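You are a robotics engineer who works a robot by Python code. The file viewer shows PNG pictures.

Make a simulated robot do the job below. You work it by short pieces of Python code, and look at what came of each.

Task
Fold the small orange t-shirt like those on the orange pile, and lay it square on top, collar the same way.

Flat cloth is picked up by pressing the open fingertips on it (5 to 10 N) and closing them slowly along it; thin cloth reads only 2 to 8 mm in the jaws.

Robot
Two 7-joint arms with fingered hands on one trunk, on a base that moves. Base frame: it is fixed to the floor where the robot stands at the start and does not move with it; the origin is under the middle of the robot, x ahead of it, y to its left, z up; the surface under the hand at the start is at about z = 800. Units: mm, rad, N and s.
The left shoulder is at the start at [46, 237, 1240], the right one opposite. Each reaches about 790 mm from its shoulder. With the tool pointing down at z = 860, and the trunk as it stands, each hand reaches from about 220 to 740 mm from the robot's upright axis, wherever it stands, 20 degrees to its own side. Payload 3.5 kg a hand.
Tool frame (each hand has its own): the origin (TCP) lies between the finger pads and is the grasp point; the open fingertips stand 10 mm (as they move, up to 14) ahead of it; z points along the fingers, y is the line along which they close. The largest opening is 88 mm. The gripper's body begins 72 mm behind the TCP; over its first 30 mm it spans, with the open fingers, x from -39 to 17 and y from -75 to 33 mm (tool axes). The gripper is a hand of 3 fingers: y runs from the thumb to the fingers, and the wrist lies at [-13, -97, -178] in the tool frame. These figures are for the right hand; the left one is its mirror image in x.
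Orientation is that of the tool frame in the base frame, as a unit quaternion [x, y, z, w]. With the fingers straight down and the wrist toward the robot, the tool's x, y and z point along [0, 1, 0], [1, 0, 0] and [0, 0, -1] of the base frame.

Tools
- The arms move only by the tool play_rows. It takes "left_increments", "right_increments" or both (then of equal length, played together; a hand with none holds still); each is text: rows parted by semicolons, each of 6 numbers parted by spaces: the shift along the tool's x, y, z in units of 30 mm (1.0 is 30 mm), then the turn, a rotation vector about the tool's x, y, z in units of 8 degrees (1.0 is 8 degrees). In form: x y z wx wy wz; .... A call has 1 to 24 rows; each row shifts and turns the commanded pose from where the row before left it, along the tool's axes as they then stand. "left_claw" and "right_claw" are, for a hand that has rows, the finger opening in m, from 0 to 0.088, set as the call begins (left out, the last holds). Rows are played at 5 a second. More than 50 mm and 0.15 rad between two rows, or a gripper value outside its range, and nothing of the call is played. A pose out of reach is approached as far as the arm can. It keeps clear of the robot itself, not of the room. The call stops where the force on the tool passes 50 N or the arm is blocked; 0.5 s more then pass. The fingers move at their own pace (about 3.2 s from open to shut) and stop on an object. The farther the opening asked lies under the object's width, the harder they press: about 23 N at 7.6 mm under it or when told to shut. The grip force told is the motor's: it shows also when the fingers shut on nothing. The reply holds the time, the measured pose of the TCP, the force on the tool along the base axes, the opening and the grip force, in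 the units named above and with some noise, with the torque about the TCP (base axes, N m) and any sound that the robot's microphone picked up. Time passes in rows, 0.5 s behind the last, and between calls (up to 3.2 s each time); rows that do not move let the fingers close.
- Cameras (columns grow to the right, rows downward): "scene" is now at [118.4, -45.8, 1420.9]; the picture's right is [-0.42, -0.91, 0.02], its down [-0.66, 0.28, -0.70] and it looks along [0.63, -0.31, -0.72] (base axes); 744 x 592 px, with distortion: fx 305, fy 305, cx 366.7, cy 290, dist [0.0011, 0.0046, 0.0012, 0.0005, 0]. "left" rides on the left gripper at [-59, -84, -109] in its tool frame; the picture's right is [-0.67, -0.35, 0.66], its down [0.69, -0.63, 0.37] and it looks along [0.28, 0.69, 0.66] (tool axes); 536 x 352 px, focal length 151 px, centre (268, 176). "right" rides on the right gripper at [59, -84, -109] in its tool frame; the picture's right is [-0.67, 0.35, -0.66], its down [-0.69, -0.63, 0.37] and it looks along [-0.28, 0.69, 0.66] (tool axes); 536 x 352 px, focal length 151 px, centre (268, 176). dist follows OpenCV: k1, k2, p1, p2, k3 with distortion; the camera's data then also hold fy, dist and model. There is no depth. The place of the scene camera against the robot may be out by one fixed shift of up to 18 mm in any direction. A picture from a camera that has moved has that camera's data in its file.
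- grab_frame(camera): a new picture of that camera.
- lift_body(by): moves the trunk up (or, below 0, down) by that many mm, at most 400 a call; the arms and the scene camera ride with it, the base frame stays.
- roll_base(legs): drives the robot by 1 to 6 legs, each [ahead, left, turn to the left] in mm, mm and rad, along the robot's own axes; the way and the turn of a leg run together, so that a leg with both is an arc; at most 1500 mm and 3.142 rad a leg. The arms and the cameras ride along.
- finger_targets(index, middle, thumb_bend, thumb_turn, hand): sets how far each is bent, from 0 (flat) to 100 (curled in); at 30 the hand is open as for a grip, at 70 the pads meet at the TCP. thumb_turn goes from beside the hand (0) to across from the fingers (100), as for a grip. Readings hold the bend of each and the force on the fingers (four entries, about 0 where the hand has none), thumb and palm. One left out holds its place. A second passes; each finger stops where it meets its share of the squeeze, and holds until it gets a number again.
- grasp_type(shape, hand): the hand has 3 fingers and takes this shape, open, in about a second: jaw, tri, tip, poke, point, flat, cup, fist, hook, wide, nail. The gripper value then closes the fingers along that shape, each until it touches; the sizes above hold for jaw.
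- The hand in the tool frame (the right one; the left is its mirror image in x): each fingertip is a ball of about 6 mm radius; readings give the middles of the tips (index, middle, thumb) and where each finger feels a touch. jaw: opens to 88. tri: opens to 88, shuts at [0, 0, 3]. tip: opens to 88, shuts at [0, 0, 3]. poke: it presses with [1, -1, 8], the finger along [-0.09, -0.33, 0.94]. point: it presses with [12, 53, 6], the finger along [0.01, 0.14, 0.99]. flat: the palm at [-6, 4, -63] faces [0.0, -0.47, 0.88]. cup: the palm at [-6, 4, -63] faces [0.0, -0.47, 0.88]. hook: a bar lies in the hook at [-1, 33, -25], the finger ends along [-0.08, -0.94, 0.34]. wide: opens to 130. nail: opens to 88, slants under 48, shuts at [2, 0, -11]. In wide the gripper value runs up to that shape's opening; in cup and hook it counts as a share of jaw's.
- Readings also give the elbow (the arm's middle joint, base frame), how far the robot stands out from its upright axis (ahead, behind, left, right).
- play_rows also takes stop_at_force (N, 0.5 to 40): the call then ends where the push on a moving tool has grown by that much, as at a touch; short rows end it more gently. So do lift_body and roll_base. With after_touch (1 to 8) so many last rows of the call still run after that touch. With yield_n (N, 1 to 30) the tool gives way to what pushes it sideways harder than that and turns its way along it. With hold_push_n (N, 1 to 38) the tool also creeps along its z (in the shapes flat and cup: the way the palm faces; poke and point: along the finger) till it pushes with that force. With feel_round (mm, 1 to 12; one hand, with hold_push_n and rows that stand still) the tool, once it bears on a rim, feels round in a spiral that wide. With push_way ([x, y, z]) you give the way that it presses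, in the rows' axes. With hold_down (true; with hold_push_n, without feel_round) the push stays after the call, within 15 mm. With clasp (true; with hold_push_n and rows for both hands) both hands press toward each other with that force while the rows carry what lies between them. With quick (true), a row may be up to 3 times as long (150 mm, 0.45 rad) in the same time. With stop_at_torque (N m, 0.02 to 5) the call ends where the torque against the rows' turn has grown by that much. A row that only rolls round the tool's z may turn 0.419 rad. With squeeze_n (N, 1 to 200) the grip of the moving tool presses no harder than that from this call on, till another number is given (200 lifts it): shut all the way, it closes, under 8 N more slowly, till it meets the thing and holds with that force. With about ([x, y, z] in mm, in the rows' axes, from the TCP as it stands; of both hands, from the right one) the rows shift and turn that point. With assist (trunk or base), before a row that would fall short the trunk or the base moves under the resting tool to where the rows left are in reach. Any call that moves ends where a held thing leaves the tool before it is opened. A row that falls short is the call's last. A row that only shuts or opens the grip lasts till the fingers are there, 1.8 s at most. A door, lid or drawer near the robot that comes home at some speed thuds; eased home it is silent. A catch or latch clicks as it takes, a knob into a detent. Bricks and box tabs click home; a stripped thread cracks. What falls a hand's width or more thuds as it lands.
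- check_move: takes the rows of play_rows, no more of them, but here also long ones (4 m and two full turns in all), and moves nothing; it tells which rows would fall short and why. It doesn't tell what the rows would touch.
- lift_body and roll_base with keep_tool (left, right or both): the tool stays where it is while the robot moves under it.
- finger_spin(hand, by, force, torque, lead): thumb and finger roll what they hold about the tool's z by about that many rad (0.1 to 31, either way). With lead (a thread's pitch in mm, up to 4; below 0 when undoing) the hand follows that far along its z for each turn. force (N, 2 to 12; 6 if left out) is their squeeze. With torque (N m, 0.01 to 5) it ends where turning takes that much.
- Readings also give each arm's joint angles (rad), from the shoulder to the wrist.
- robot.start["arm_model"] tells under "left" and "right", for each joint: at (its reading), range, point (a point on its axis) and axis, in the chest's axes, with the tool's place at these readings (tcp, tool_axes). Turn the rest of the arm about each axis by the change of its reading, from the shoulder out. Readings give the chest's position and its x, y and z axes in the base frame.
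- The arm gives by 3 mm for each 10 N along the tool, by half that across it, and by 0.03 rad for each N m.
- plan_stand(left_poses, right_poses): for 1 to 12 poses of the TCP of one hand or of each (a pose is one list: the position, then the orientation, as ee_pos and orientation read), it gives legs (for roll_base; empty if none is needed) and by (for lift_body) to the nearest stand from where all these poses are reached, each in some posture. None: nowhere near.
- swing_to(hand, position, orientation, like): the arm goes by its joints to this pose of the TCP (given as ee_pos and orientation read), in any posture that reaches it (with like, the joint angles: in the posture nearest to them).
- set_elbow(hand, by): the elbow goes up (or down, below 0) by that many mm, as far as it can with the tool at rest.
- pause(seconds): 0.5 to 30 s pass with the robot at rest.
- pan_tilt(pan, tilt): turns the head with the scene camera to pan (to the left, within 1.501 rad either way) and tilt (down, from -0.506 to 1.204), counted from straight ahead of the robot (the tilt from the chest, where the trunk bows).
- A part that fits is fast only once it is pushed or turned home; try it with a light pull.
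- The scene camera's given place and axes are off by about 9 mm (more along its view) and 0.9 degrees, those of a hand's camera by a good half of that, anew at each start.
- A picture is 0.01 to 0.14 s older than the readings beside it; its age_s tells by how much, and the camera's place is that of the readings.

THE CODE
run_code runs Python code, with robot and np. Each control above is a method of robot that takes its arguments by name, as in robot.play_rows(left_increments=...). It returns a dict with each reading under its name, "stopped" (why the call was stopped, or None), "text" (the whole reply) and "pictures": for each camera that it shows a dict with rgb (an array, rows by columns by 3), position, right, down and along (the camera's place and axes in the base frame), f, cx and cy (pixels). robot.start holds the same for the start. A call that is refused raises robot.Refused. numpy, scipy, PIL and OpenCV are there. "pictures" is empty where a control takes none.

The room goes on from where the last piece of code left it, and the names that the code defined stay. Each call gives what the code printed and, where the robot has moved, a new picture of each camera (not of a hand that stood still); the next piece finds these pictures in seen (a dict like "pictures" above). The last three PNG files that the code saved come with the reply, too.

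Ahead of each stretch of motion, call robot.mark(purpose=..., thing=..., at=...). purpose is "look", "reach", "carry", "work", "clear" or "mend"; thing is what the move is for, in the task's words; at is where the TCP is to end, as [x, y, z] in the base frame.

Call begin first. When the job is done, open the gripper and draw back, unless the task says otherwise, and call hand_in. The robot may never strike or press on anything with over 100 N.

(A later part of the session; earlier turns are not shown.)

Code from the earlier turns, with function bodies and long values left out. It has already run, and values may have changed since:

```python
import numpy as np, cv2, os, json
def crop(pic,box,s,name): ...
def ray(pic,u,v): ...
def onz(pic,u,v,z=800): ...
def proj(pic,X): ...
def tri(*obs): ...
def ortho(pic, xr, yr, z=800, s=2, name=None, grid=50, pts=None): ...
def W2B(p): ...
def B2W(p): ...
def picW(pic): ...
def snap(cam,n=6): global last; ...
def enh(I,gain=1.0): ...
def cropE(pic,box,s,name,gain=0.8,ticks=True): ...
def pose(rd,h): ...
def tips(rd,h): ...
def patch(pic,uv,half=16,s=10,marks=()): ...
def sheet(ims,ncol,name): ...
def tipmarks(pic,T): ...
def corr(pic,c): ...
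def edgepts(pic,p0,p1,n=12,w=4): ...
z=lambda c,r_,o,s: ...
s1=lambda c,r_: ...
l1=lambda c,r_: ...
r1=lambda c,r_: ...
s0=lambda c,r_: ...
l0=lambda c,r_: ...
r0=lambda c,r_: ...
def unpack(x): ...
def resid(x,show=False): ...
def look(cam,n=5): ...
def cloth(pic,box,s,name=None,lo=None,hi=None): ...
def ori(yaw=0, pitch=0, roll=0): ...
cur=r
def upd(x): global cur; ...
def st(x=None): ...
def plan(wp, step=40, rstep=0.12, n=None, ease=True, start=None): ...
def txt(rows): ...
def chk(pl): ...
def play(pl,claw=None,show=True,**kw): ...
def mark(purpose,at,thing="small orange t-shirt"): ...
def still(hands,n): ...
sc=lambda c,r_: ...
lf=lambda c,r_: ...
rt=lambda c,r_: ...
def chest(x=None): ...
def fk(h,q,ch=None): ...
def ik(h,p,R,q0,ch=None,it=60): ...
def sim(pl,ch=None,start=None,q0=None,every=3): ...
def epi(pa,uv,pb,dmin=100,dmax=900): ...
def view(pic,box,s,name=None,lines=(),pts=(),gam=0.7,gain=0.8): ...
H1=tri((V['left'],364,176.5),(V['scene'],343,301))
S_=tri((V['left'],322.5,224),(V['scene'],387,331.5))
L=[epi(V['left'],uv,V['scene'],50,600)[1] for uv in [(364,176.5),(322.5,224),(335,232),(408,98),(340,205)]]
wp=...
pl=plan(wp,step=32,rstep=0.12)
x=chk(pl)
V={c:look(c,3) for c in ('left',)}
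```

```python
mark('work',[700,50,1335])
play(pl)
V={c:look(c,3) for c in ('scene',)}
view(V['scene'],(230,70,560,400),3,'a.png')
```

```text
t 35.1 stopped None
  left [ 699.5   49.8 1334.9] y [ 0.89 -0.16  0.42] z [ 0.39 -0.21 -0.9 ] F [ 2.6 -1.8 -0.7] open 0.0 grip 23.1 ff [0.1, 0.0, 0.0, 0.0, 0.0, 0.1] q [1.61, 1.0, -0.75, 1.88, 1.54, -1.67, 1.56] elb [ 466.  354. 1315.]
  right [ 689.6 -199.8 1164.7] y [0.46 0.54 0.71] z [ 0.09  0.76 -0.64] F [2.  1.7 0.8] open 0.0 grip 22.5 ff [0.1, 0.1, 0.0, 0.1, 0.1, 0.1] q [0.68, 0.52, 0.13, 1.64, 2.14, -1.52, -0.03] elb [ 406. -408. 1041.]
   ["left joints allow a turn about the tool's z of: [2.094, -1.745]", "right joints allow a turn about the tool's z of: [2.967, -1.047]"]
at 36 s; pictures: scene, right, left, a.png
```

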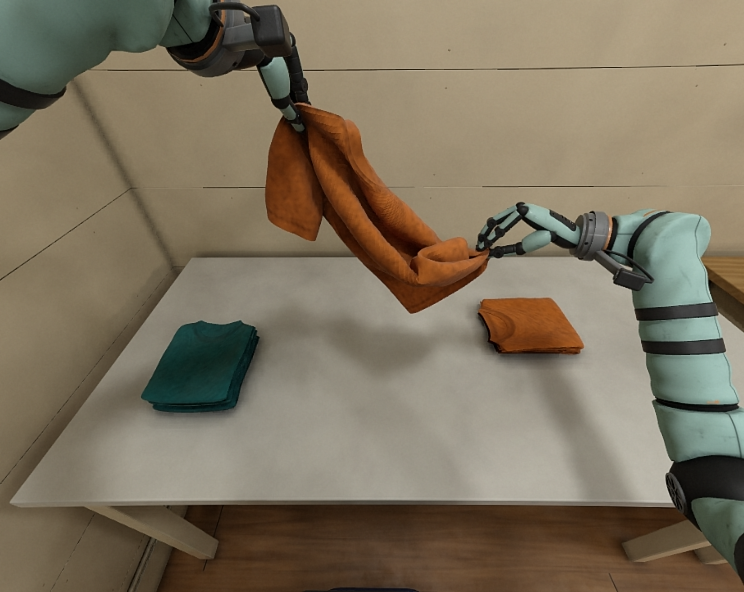

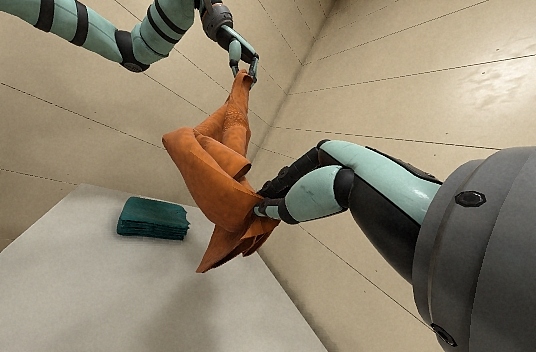

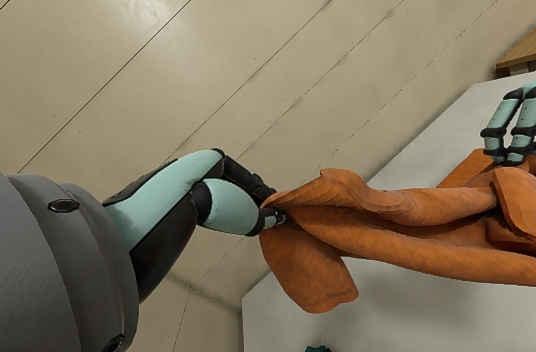

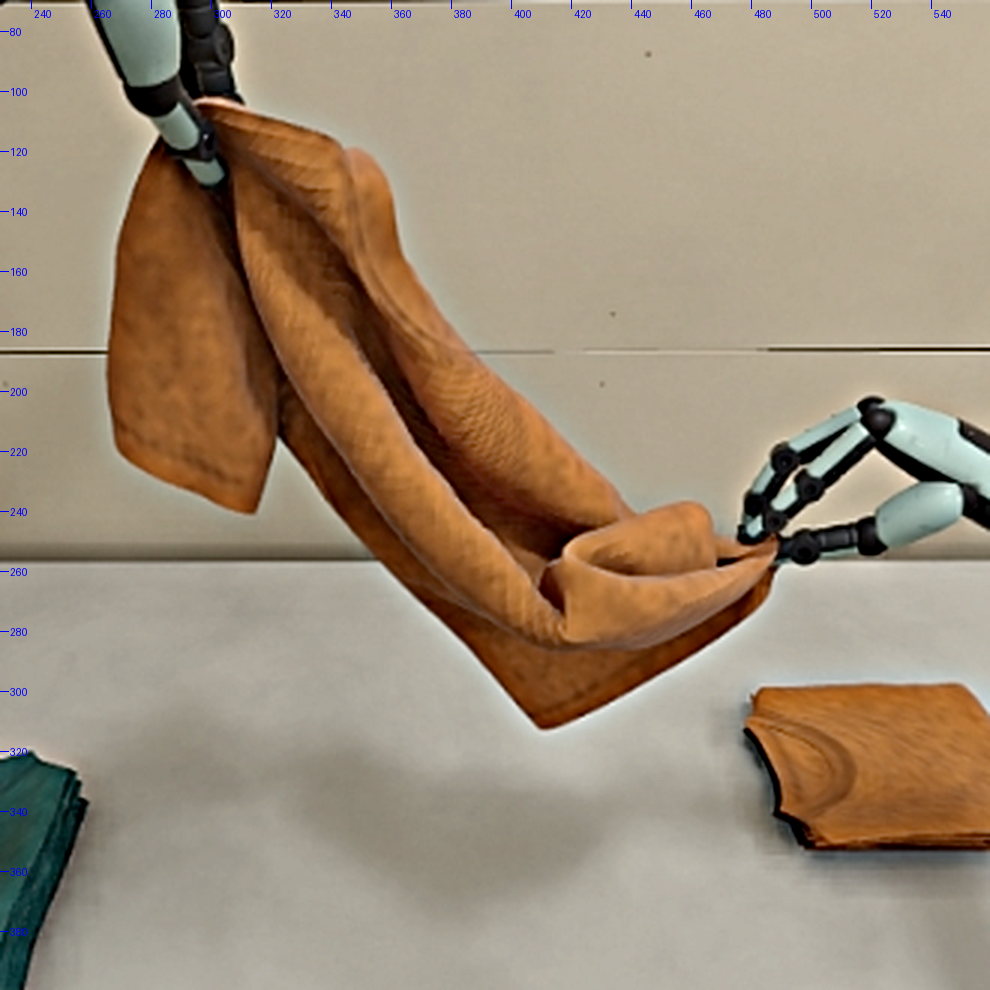

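```python
pl=plan({'right':[([685,-235,1150],ori(15,15,60))]},step=30,rstep=0.12)
pl={'right':np.vstack([np.zeros((4,6)),pl['right']])}
x=chk(pl)
if 'every row is in reach' in x['text']:
    mark('clear',[685,-235,1150])
    play(pl,claw={'right':60})
    V={c:look(c,3) for c in ('scene','right','left')}
    view(V['scene'],(220,80,480,440),3.2,'a.png')
    view(V['right'],(60,20,340,340),3.5,'b.png',gam=0.6)
```

```text
12 rows: every row is in reach
right fingertips at the last pose, as now bent (base frame): [[635.0, -346.0, 1155.0], [639.0, -352.0, 1142.0], [625.0, -350.0, 1147.0]]
t 39.9 stopped None
  left [ 699.    49.9 1334.4] y [ 0.89 -0.16  0.42] z [ 0.39 -0.21 -0.9 ] F [ 1.5 -1.2  0.6] open 0.0 grip 22.9 ff [0.0, 0.0, 0.1, 0.1, 0.1, 0.0] q [1.6, 1.0, -0.75, 1.89, 1.54, -1.67, 1.56] elb [ 465.  355. 1315.]
  right [ 685.1 -235.4 1149.8] y [0.93 0.25 0.26] z [-0.1   0.87 -0.48] F [1.3 2.5 2. ] open 60.9 grip 0.1 ff [0.0, 0.1, 0.0, 0.0, 0.1, 0.1] q [0.58, 0.71, 0.05, 1.7, 2.05, -1.35, 0.72] elb [ 372. -459. 1053.]
   ["right joints allow a turn about the tool's z of: [2.094, -1.222]"]
at 42 s; pictures: scene, right, a.png, b.png
```

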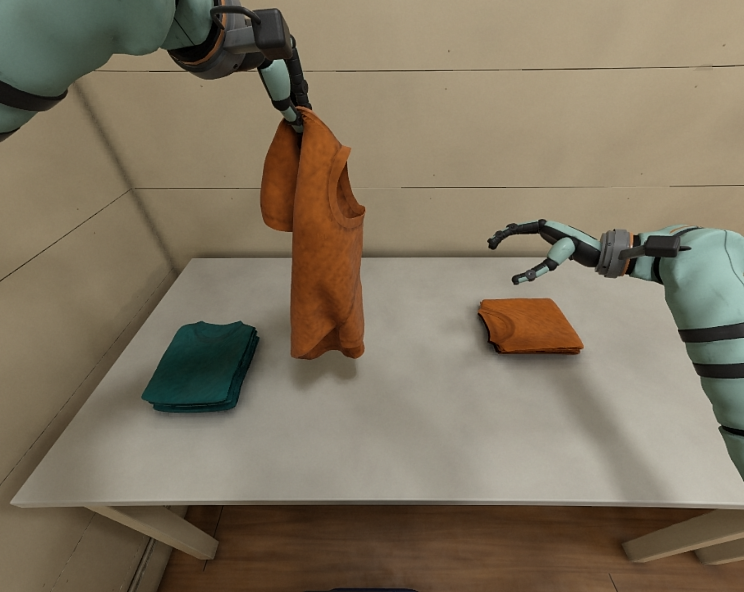

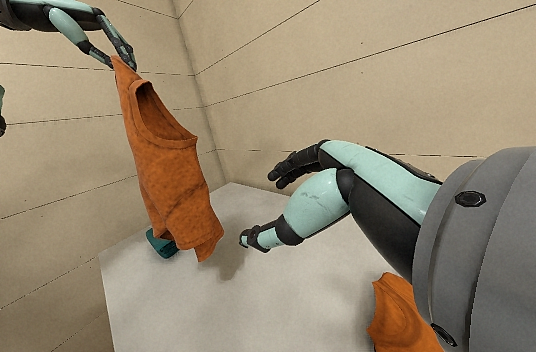

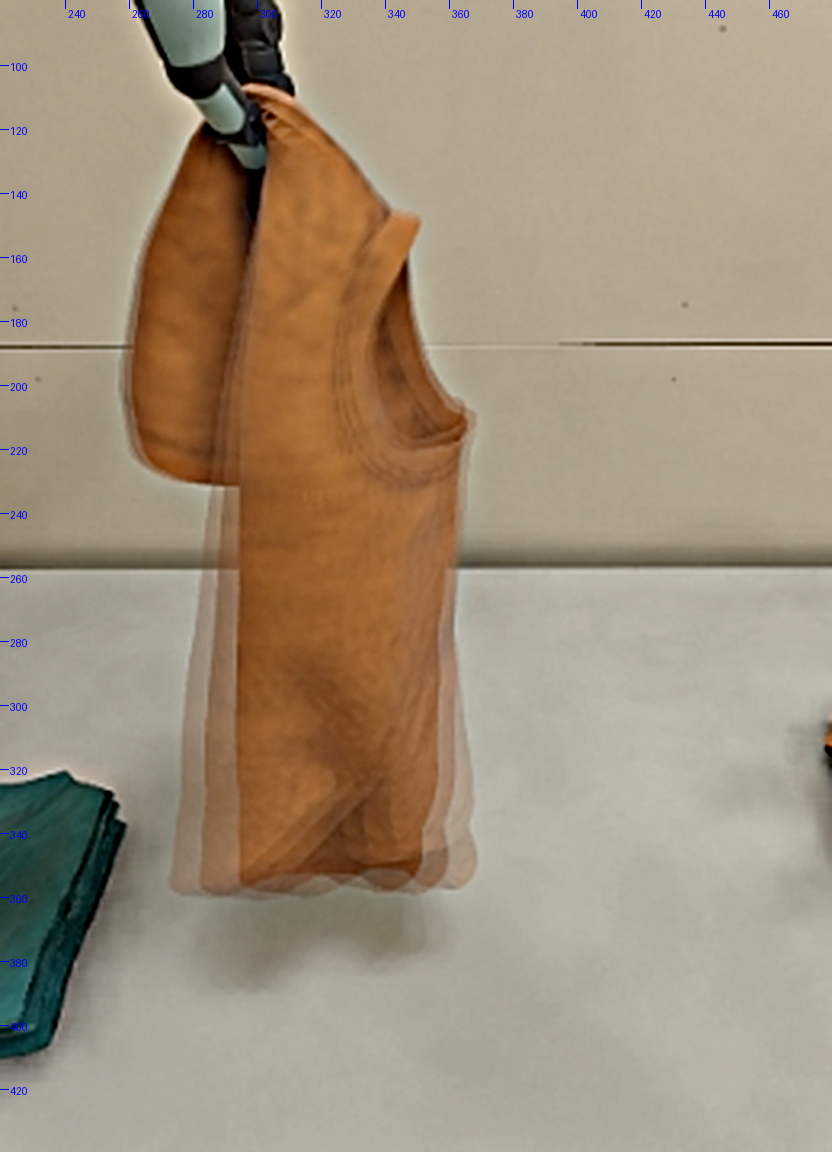

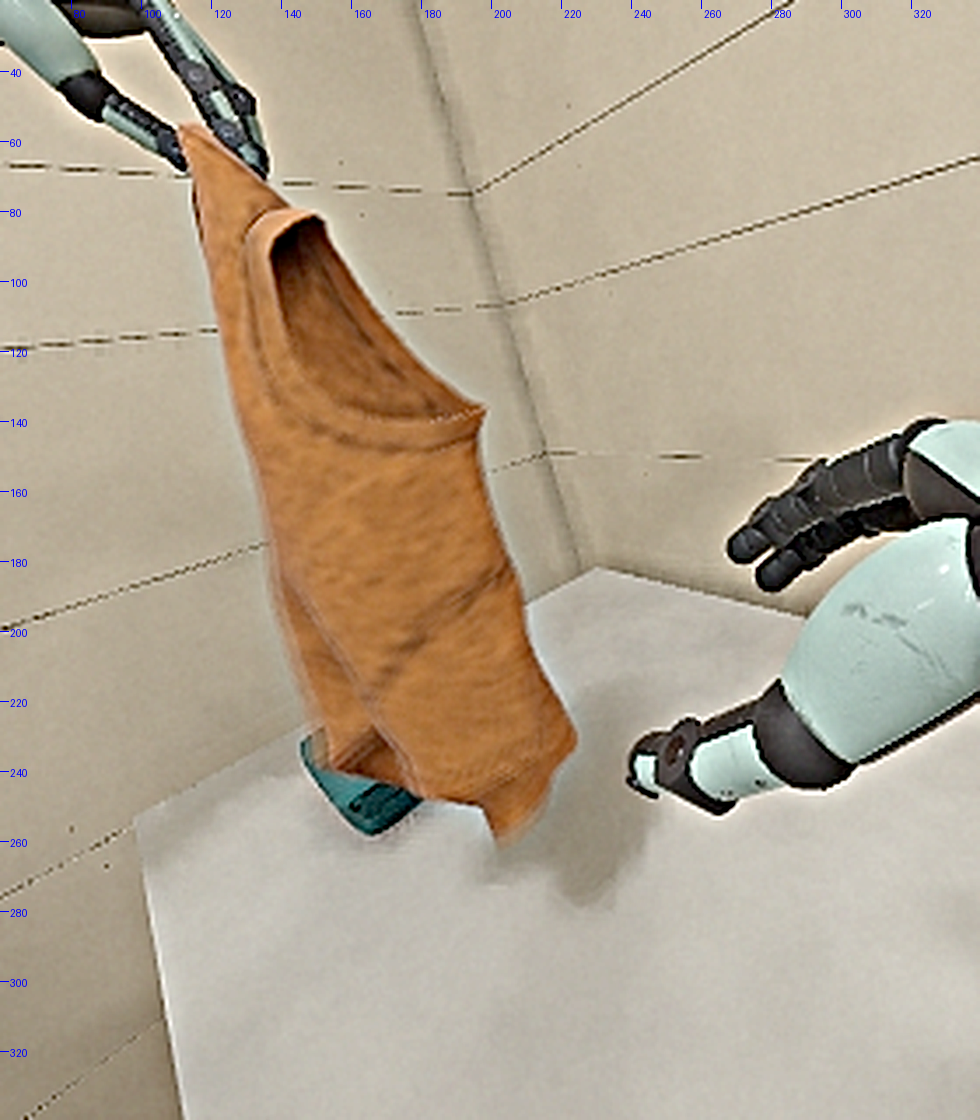

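```python
upd(robot.pause(seconds=2))
V={c:look(c,2) for c in ('scene','right')}
L=[epi(V['right'],uv,V['scene'],100,600)[1] for uv in [(198,136),(205,182),(224,231),(165,216),(148,80)]]
view(V['scene'],(240,90,400,380),4,'a.png',L)
view(V['right'],(90,40,260,280),5,'b.png',gam=0.7)
```

```text
at 47 s; pictures: scene, a.png, b.png
```

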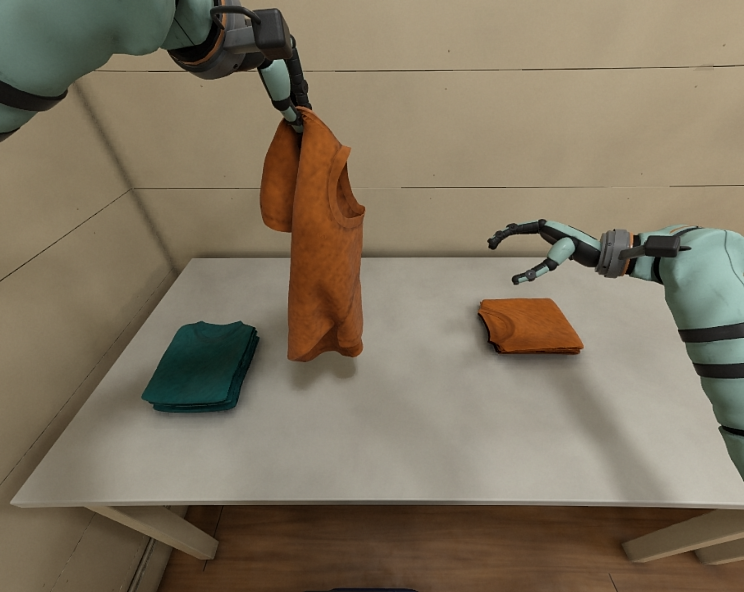

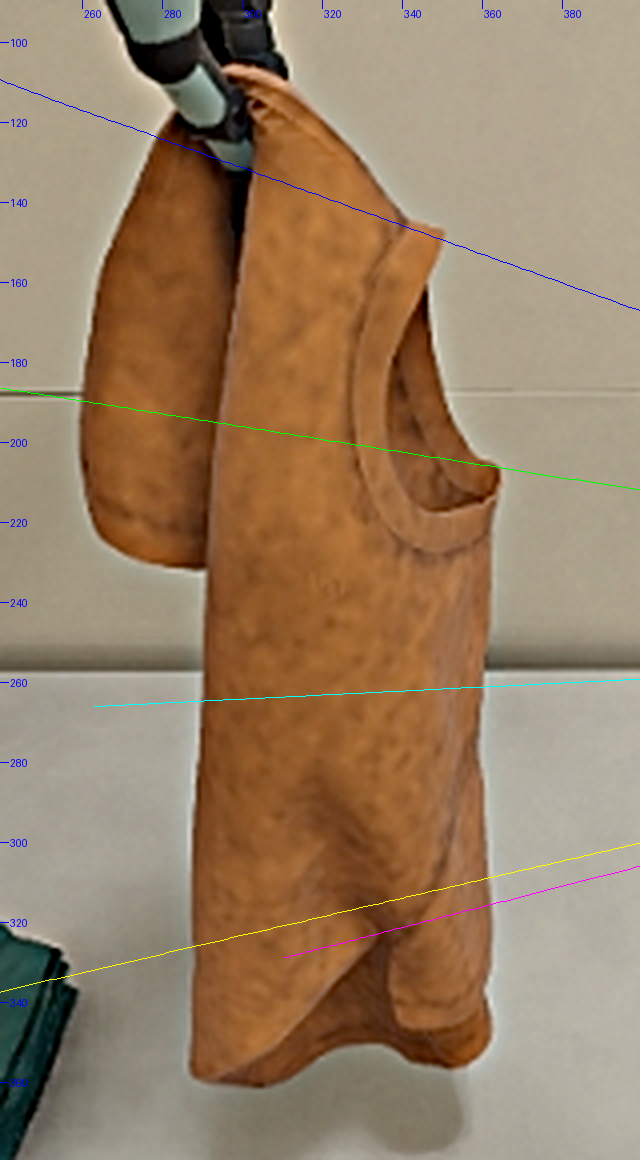

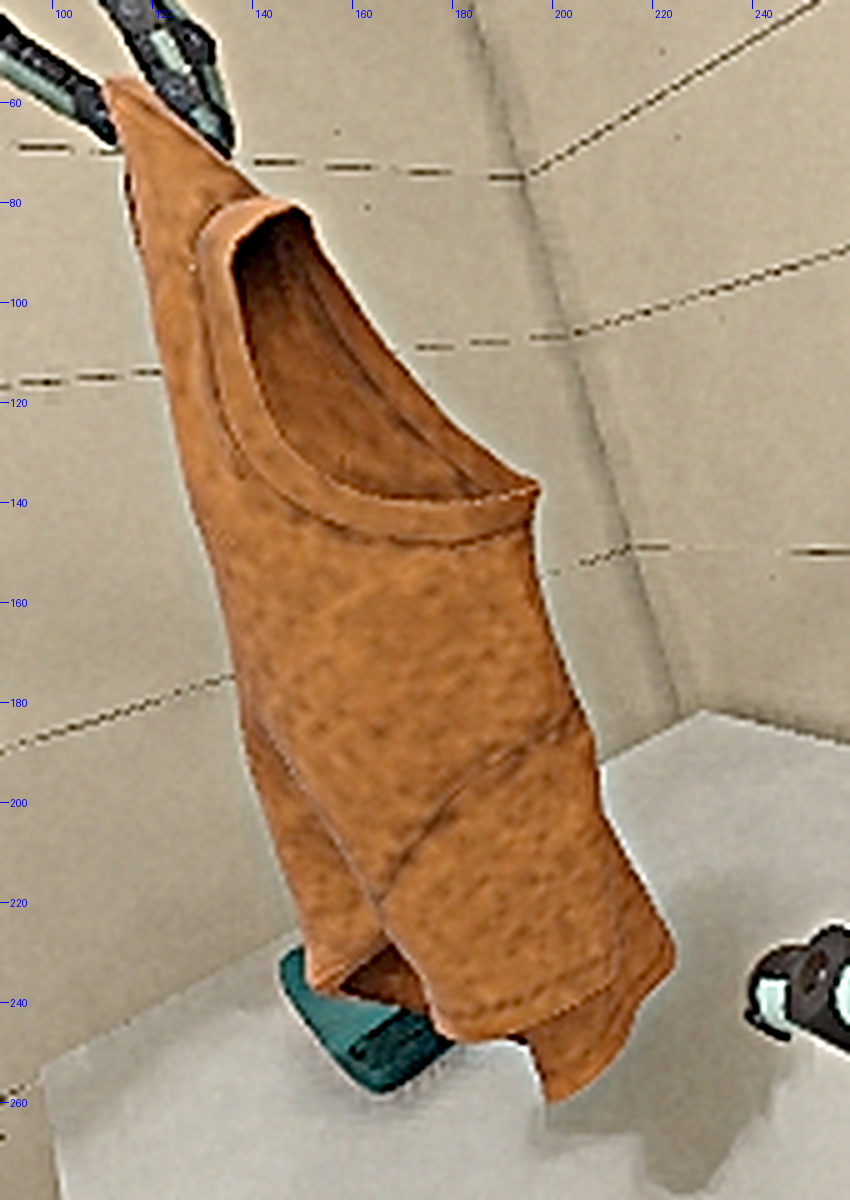

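```python
print('HPS1',tri((V['right'],148,80),(V['scene'],350,147)))
print('HPS2',tri((V['right'],197.5,136.5),(V['scene'],363,206)))
print('seam',tri((V['right'],205,182),(V['scene'],359,262)))
print('pit',tri((V['right'],165,221),(V['scene'],338,321)))
print('sl low',tri((V['right'],179,247),(V['scene'],339,346)))
print('sl top',tri((V['right'],213,235),(V['scene'],361,330)))
print('neck',tri((V['right'],151,132),(V['scene'],337,205)))
```

```text
HPS1 (array([ 704.8,   -4.5, 1304.6]), [1.3, 1.3])
HPS2 (array([ 746.1,  -19.1, 1205.2]), [0.8, 0.8])
seam (array([ 732.5,  -11. , 1108.2]), [0.6, 0.6])
pit (array([ 641.7,   22.6, 1055.7]), [0.4, 0.4])
sl low (array([644.3,  25.2, 982.3]), [2.4, 2.4])
sl top (array([703.5, -10.8, 971.2]), [7.0, 7.0])
neck (array([ 685.6,   15.5, 1231.8]), [5.4, 5.4])
at 47 s; pictures: none, as the robot has not moved
```

```python
wp={'left':[([710,25,1335],ori(-68,25,-8))],'right':[([658,-135,1128],ori(10,0,85))]}
pl=plan(wp,step=20,rstep=0.085); x=chk(pl); sim(pl,every=5)
if 'every row is in reach' in x['text']:
    mark('reach',[675,-20,1120])
    play(pl)
    upd(robot.pause(seconds=1.5))
    V={c:look(c,2) for c in ('scene','right')}
    view(V['scene'],(260,90,460,390),4,'a.png')
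    view(V['right'],(60,0,320,330),3.5,'b.png',gam=0.7)
```

```text
13 rows: every row is in reach
left fingertips at the last pose, as now bent (base frame): [[699.0, -106.0, 1333.0], [712.0, -101.0, 1331.0], [702.0, -95.0, 1329.0]]
right fingertips at the last pose, as now bent (base frame): [[659.0, -245.0, 1133.0], [659.0, -247.0, 1119.0], [586.0, -246.0, 1128.0]]
left 0 [ 699.   49. 1335.] q [ 1.58  0.99 -0.73  1.87  1.54 -1.63  1.49] margin 0.64 elb [ 468.  356. 1309.] wr [ 550.  120. 1451.] 
left 5 [ 704.   39. 1335.] q [ 1.46  0.94 -0.57  1.7   1.77 -1.39  0.85] margin 0.81 elb [ 473.  356. 1276.] wr [ 596.  165. 1452.] 
left 10 [ 709.   28. 1335.] q [ 1.46  0.8  -0.47  1.38  2.18 -1.51  0.29] margin 0.68 elb [ 493.  322. 1264.] wr [ 662.  187. 1452.] 
left 12 [ 710.   25. 1335.] q [ 1.48  0.75 -0.45  1.26  2.31 -1.6   0.16] margin 0.56 elb [ 499.  307. 1266.] wr [ 684.  189. 1452.] 
right 0 [ 684. -231. 1149.] q [ 0.58  0.69  0.04  1.7   2.04 -1.34  0.72] margin 0.82 elb [ 373. -456. 1050.] wr [ 616. -416. 1197.] 
right 5 [ 673. -189. 1140.] q [ 0.53  0.61 -0.01  1.76  1.98 -1.23  0.87] margin 0.75 elb [ 365. -438. 1028.] wr [ 608. -380. 1169.] 
right 10 [ 661. -148. 1131.] q [ 0.48  0.52 -0.07  1.82  1.89 -1.12  1.  ] margin 0.69 elb [ 355. -415. 1006.] wr [ 597. -340. 1140.] 
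right 12 [ 658. -135. 1128.] q [ 0.47  0.49 -0.09  1.83  1.86 -1.08  1.04] margin 0.68 elb [ 351. -407.  999.] wr [ 594. -327. 1131.] 
t 50.1 stopped None
  left [ 709.9   24.9 1335.6] y [ 0.34 -0.84  0.43] z [ 0.03 -0.44 -0.9 ] F [ 0.1 -0.4 -2. ] open 0.0 grip 23.0 ff [0.1, 0.1, 0.0, 0.0, 0.0, 0.1] q [1.48, 0.74, -0.43, 1.28, 2.3, -1.62, 0.18] elb [ 499.  306. 1265.]
  right [ 657.7 -134.6 1127.6] y [ 0.98  0.18 -0.  ] z [-0.18  0.98 -0.08] F [1.1 1.6 2.7] open 60.9 grip 0.0 ff [0.0, 0.1, 0.0, 0.0, 0.0, 0.0] q [0.46, 0.49, -0.09, 1.85, 1.86, -1.08, 1.05] elb [ 350. -408.  998.]
   ["left joints allow a turn about the tool's z of: [0.873, -2.618]", "right joints allow a turn about the tool's z of: [1.92, -1.571]"]
at 52 s; pictures: scene, right, left, a.png, b.png
```

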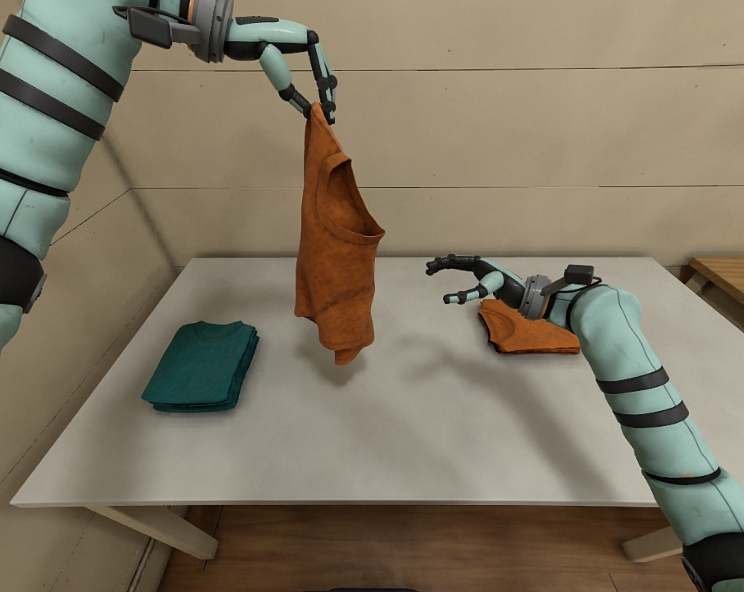

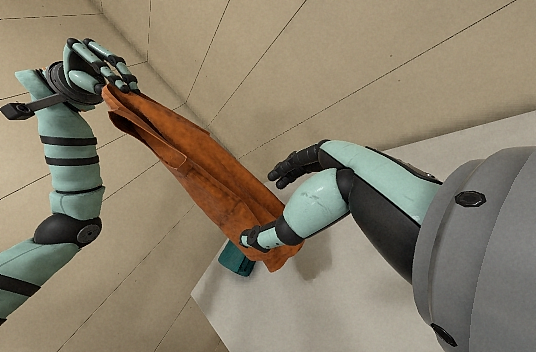

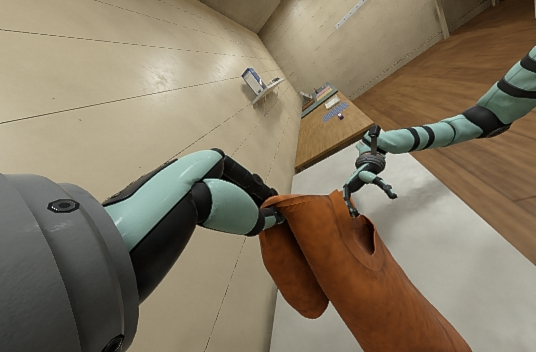

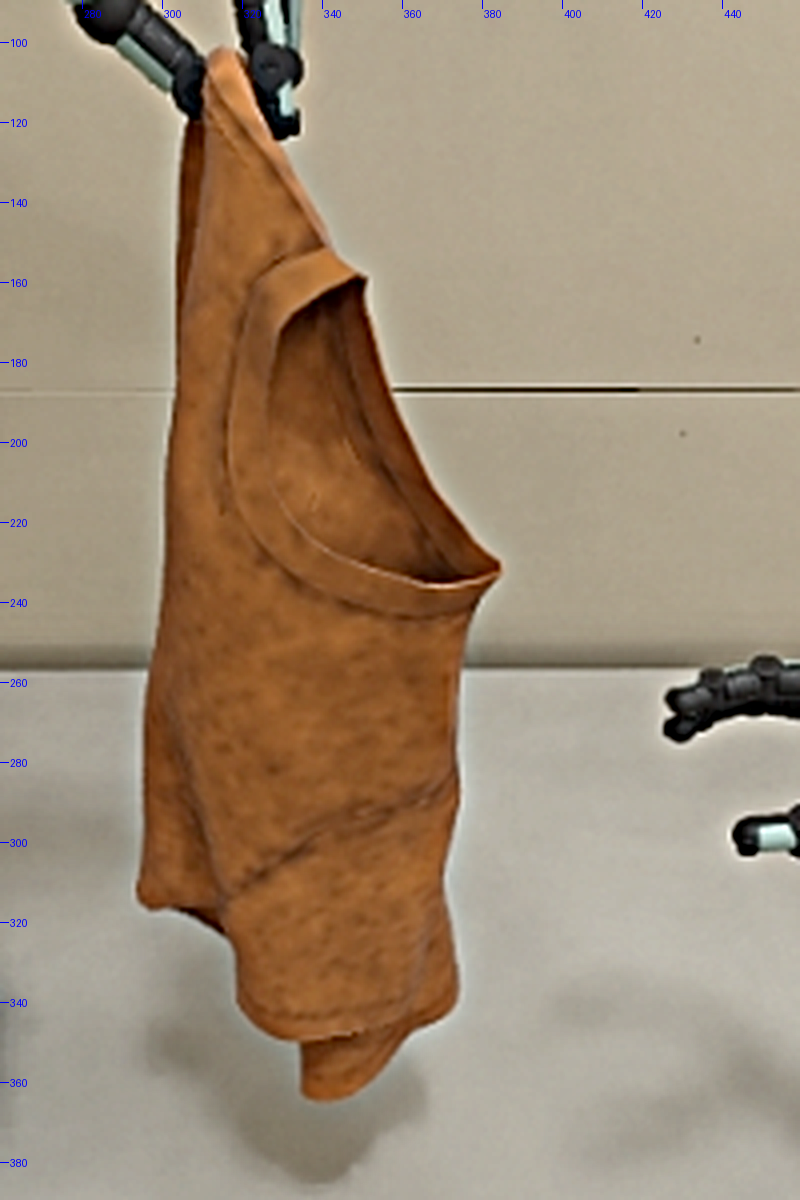

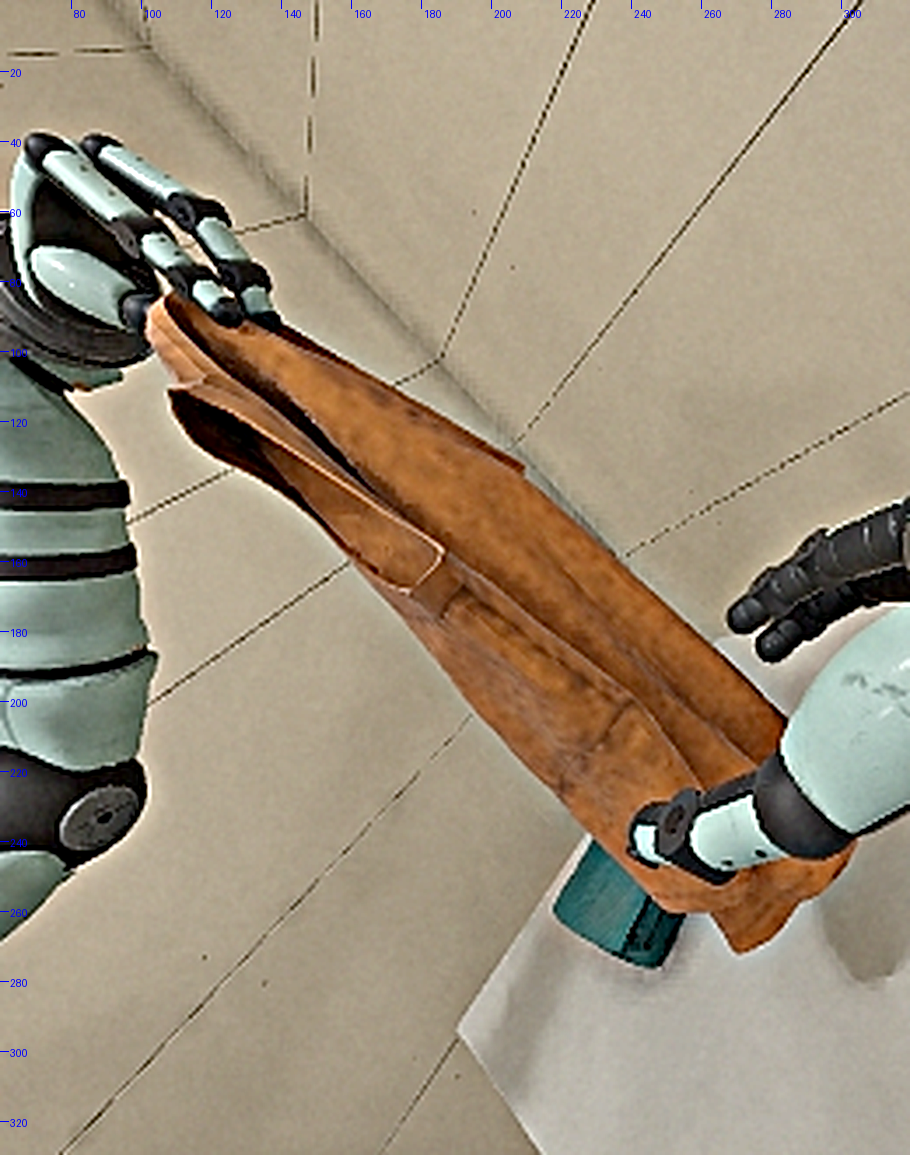

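```python
print('HPS2',tri((V['right'],186,158),(V['scene'],384.5,231)))
print('seam',tri((V['right'],241,201),(V['scene'],373,284)))
print('pit',tri((V['right'],220,227),(V['scene'],316,314)))
print('mid',tri((V['right'],228,215),(V['scene'],343,295)))
print('hem bulge',tri((V['right'],304,242),(V['scene'],374,338)))
print(V['right']['position'])
for c in ([672,-18,1124],):
    R=ori(10,0,88); T=np.array(c)+np.array(cur['right_fingertips'])@R.T
    view(V['scene'],(280,200,420,370),5,'a.png',pts=proj(V['scene'],T)); view(V['right'],(150,120,320,290),5,'b.png',pts=proj(V['right'],T))
```

```text
HPS2 (array([ 667.7,  -49.1, 1206.8]), [0.7, 0.7])
seam (array([ 680.2,  -34.4, 1105.9]), [3.5, 3.5])
pit (array([ 648.1,   58.4, 1071.8]), [5.0, 5.0])
mid (array([ 665.7,   14.1, 1092.6]), [1.6, 1.6])
hem bulge (array([708.6, -36.5, 938. ]), [6.0, 6.0])
[ 593.3649529  -246.71908567 1192.41185097]
at 52 s; pictures: a.png, b.png
```

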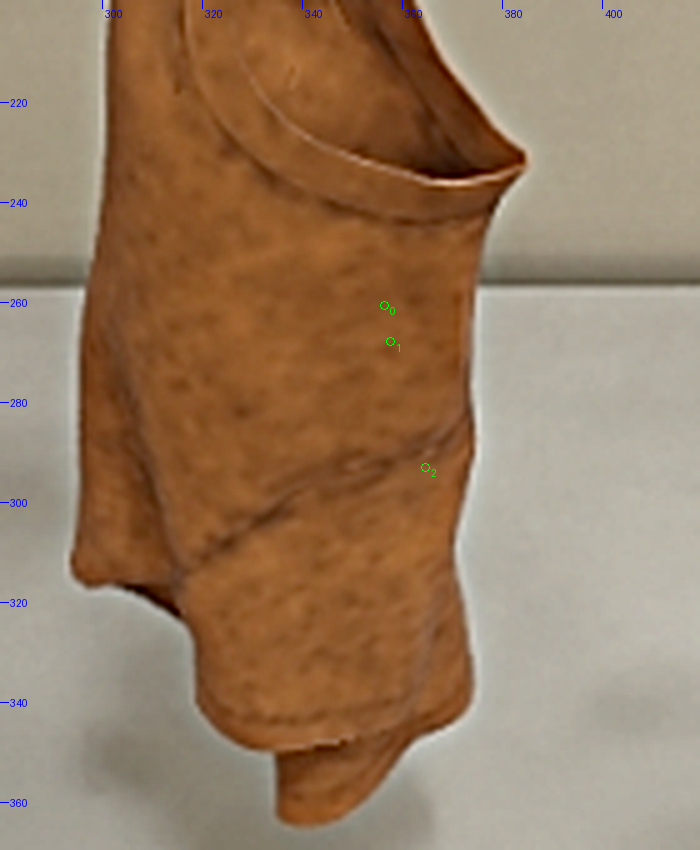

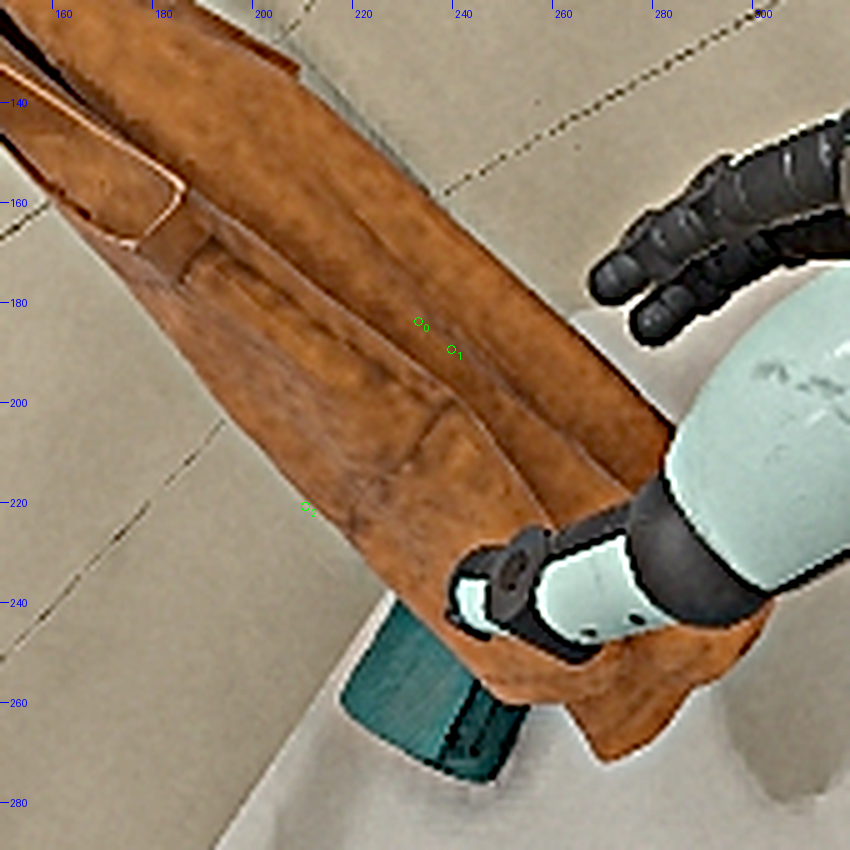

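```python
pl=plan({'right':[([668,-60,1128],ori(13,0,76)),([674,-19,1120],ori(14,0,73))]},step=22); x=chk(pl)
if 'every row is in reach' in x['text']:
    mark('reach',[674,-19,1120])
    play(pl,claw={'right':48})
    V={c:look(c,2) for c in ('scene','right')}
    view(V['scene'],(280,200,440,370),5,'a.png',pts=proj(V['scene'],tips(cur,'right'))); view(V['right'],(150,100,350,290),5,'b.png')
```

```text
7 rows: every row is in reach
right fingertips at the last pose, as now bent (base frame): [[696.0, -131.0, 1124.0], [696.0, -136.0, 1111.0], [623.0, -138.0, 1119.0]]
t 53.9 stopped None
  left [ 710.2   25.3 1335.1] y [ 0.34 -0.84  0.42] z [ 0.03 -0.44 -0.9 ] F [ 1.  -0.6 -1.9] open 0.0 grip 23.0 ff [0.0, 0.0, 0.0, 0.1, 0.0, 0.0] q [1.48, 0.74, -0.43, 1.28, 2.29, -1.61, 0.18] elb [ 498.  307. 1265.]
  right [ 673.4  -19.  1120.3] y [ 0.97  0.24 -0.  ] z [-0.23  0.93 -0.29] F [2.6 1.6 1.6] open 47.9 grip 0.0 ff [0.1, 0.0, 0.0, 0.0, 0.0, 0.0] q [0.7, 0.38, -0.33, 1.75, 1.53, -1.09, 1.21] elb [ 413. -357. 1024.]
   ["right joints allow a turn about the tool's z of: [1.92, -2.094]"]
at 54 s; pictures: scene, right, a.png, b.png
```

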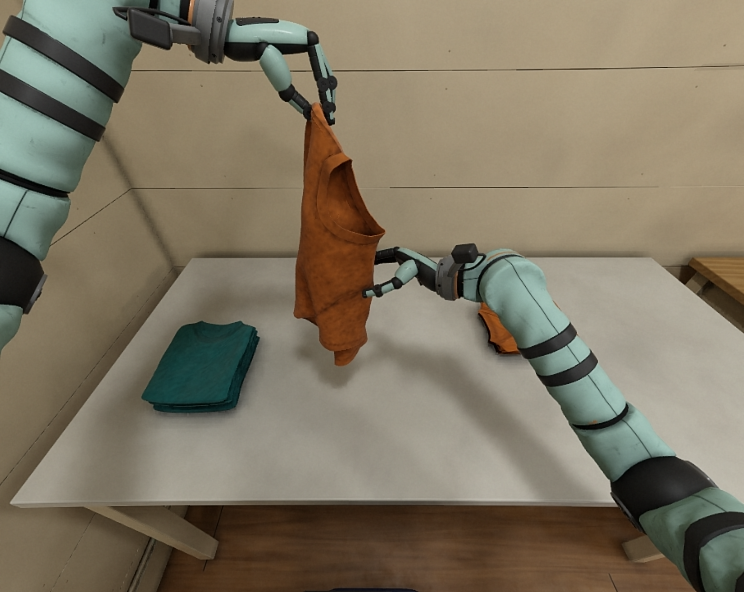

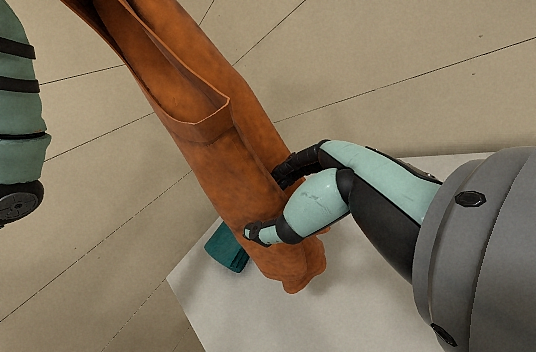

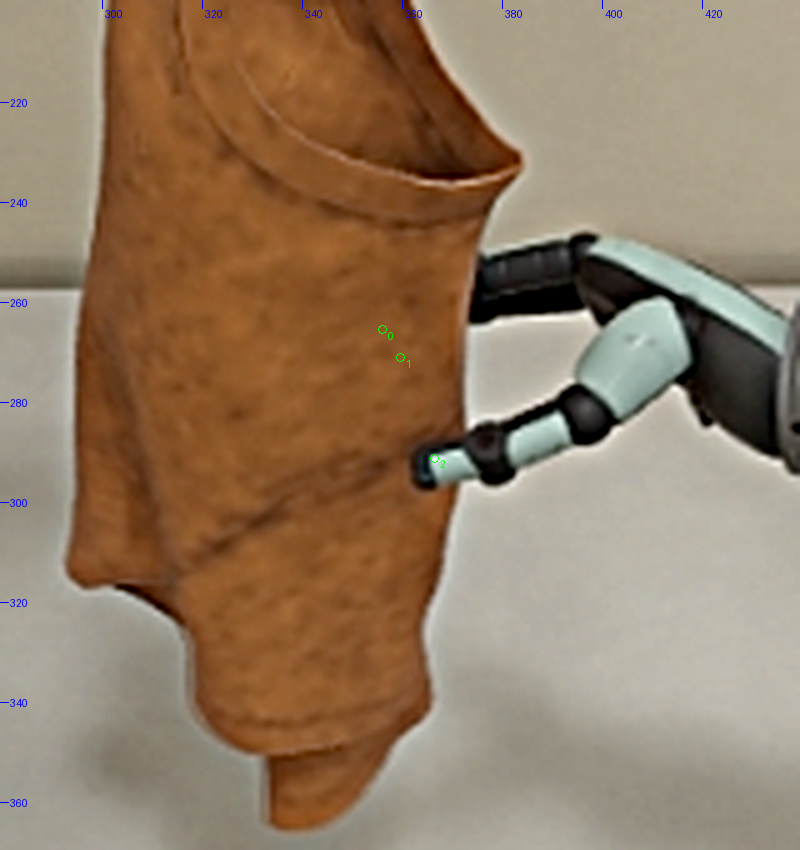

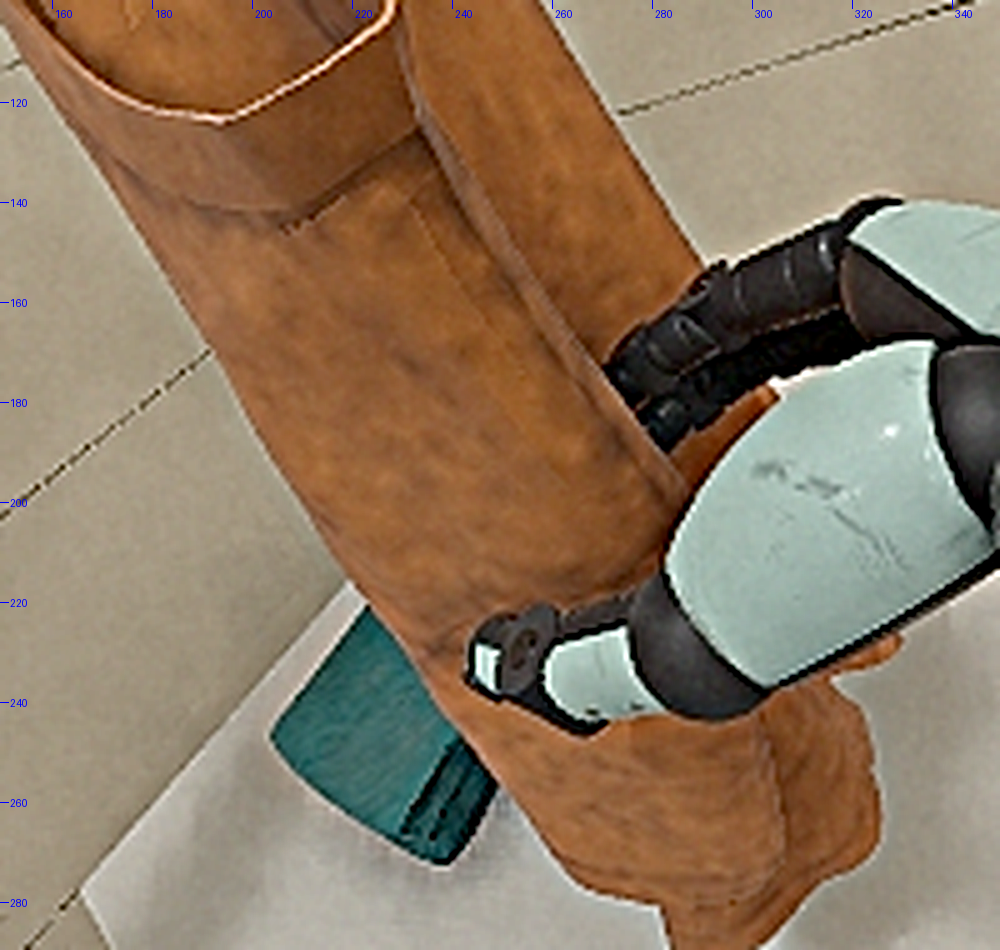

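```python
play(still(['right'],1),claw={'right':0},show=False)
wp={'left':[([735,55,1325],ori(-35,22,-6)),([770,76,1300],ori(0,20,-3))],'right':[([715,-110,1195],ori(8,10,40)),([770,-160,1300],ori(0,20,3))]}
pl=plan(wp,step=28,rstep=0.1); x=chk(pl); sim(pl,every=4)
if 'every row is in reach' in x['text']:
    mark('work',[770,-160,1300])
    play(pl)
    V={c:look(c,1) for c in ('scene',)}
    view(V['scene'],(220,110,540,400),3.5,'a.png')
```

```text
15 rows: every row is in reach
left fingertips at the last pose, as now bent (base frame): [[774.0, -68.0, 1298.0], [774.0, -53.0, 1297.0], [766.0, -61.0, 1295.0]]
right fingertips at the last pose, as now bent (base frame): [[732.0, -290.0, 1298.0], [731.0, -303.0, 1297.0], [723.0, -294.0, 1295.0]]
left 0 [ 712.   28. 1335.] q [ 1.47  0.75 -0.44  1.3   2.25 -1.58  0.21] margin 0.61 elb [ 499.  311. 1263.] wr [ 678.  190. 1452.] 
left 4 [ 727.   47. 1329.] q [ 1.46  0.88 -0.54  1.5   1.93 -1.43  0.56] margin 0.93 elb [ 483.  341. 1271.] wr [ 639.  182. 1453.] 
left 8 [ 744.   62. 1320.] q [ 1.52  0.93 -0.68  1.62  1.65 -1.46  0.99] margin 0.90 elb [ 477.  348. 1289.] wr [ 617.  155. 1449.] 
left 12 [ 762.   73. 1306.] q [ 1.61  0.91 -0.83  1.63  1.48 -1.65  1.41] margin 0.88 elb [ 482.  333. 1306.] wr [ 614.  115. 1438.] 
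left 14 [ 770.   76. 1300.] q [ 1.64  0.88 -0.89  1.61  1.45 -1.74  1.55] margin 0.91 elb [ 487.  323. 1312.] wr [ 618.   98. 1433.] 
right 0 [ 677.  -27. 1125.] q [ 0.72  0.4  -0.33  1.76  1.52 -1.11  1.22] margin 0.76 elb [ 418. -362. 1030.] wr [ 621. -217. 1172.] 
right 4 [ 702.  -88. 1171.] q [ 0.89  0.62 -0.33  1.82  1.49 -1.33  1.35] margin 0.69 elb [ 447. -408. 1096.] wr [ 618. -248. 1263.] 
right 8 [ 729. -128. 1221.] q [ 1.13  0.74 -0.41  1.79  1.46 -1.58  1.45] margin 0.72 elb [ 474. -419. 1170.] wr [ 613. -239. 1345.] 
right 12 [ 758. -154. 1278.] q [ 1.4   0.77 -0.56  1.67  1.41 -1.85  1.51] margin 0.84 elb [ 494. -399. 1242.] wr [ 615. -202. 1413.] 
right 14 [ 770. -160. 1300.] q [ 1.49  0.74 -0.62  1.6   1.37 -1.93  1.5 ] margin 0.91 elb [ 500. -383. 1266.] wr [ 619. -182. 1433.] 
t 60.8 stopped None
  left [ 770.3   75.7 1299.9] y [ 0.94 -0.    0.34] z [ 0.34 -0.05 -0.94] F [ 0.4 -1.9 -1.5] open 0.0 grip 23.0 ff [0.1, 0.0, 0.1, 0.0, 0.1, 0.1] q [1.64, 0.89, -0.88, 1.61, 1.46, -1.74, 1.55] elb [ 484.  323. 1313.]
  right [ 770.6 -160.5 1300.2] y [0.94 0.   0.34] z [ 0.34  0.06 -0.94] F [0.8 1.6 1. ] open 0.0 grip 23.3 ff [0.0, 0.1, 0.0, 0.0, 0.0, 0.1] q [1.5, 0.75, -0.62, 1.61, 1.38, -1.93, 1.51] elb [ 498. -386. 1268.]
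   ["left joints allow a turn about the tool's z of: [1.92, -1.571]", "right joints allow a turn about the tool's z of: [1.047, -1.92]"]
at 61 s; pictures: scene, right, left, a.png
```

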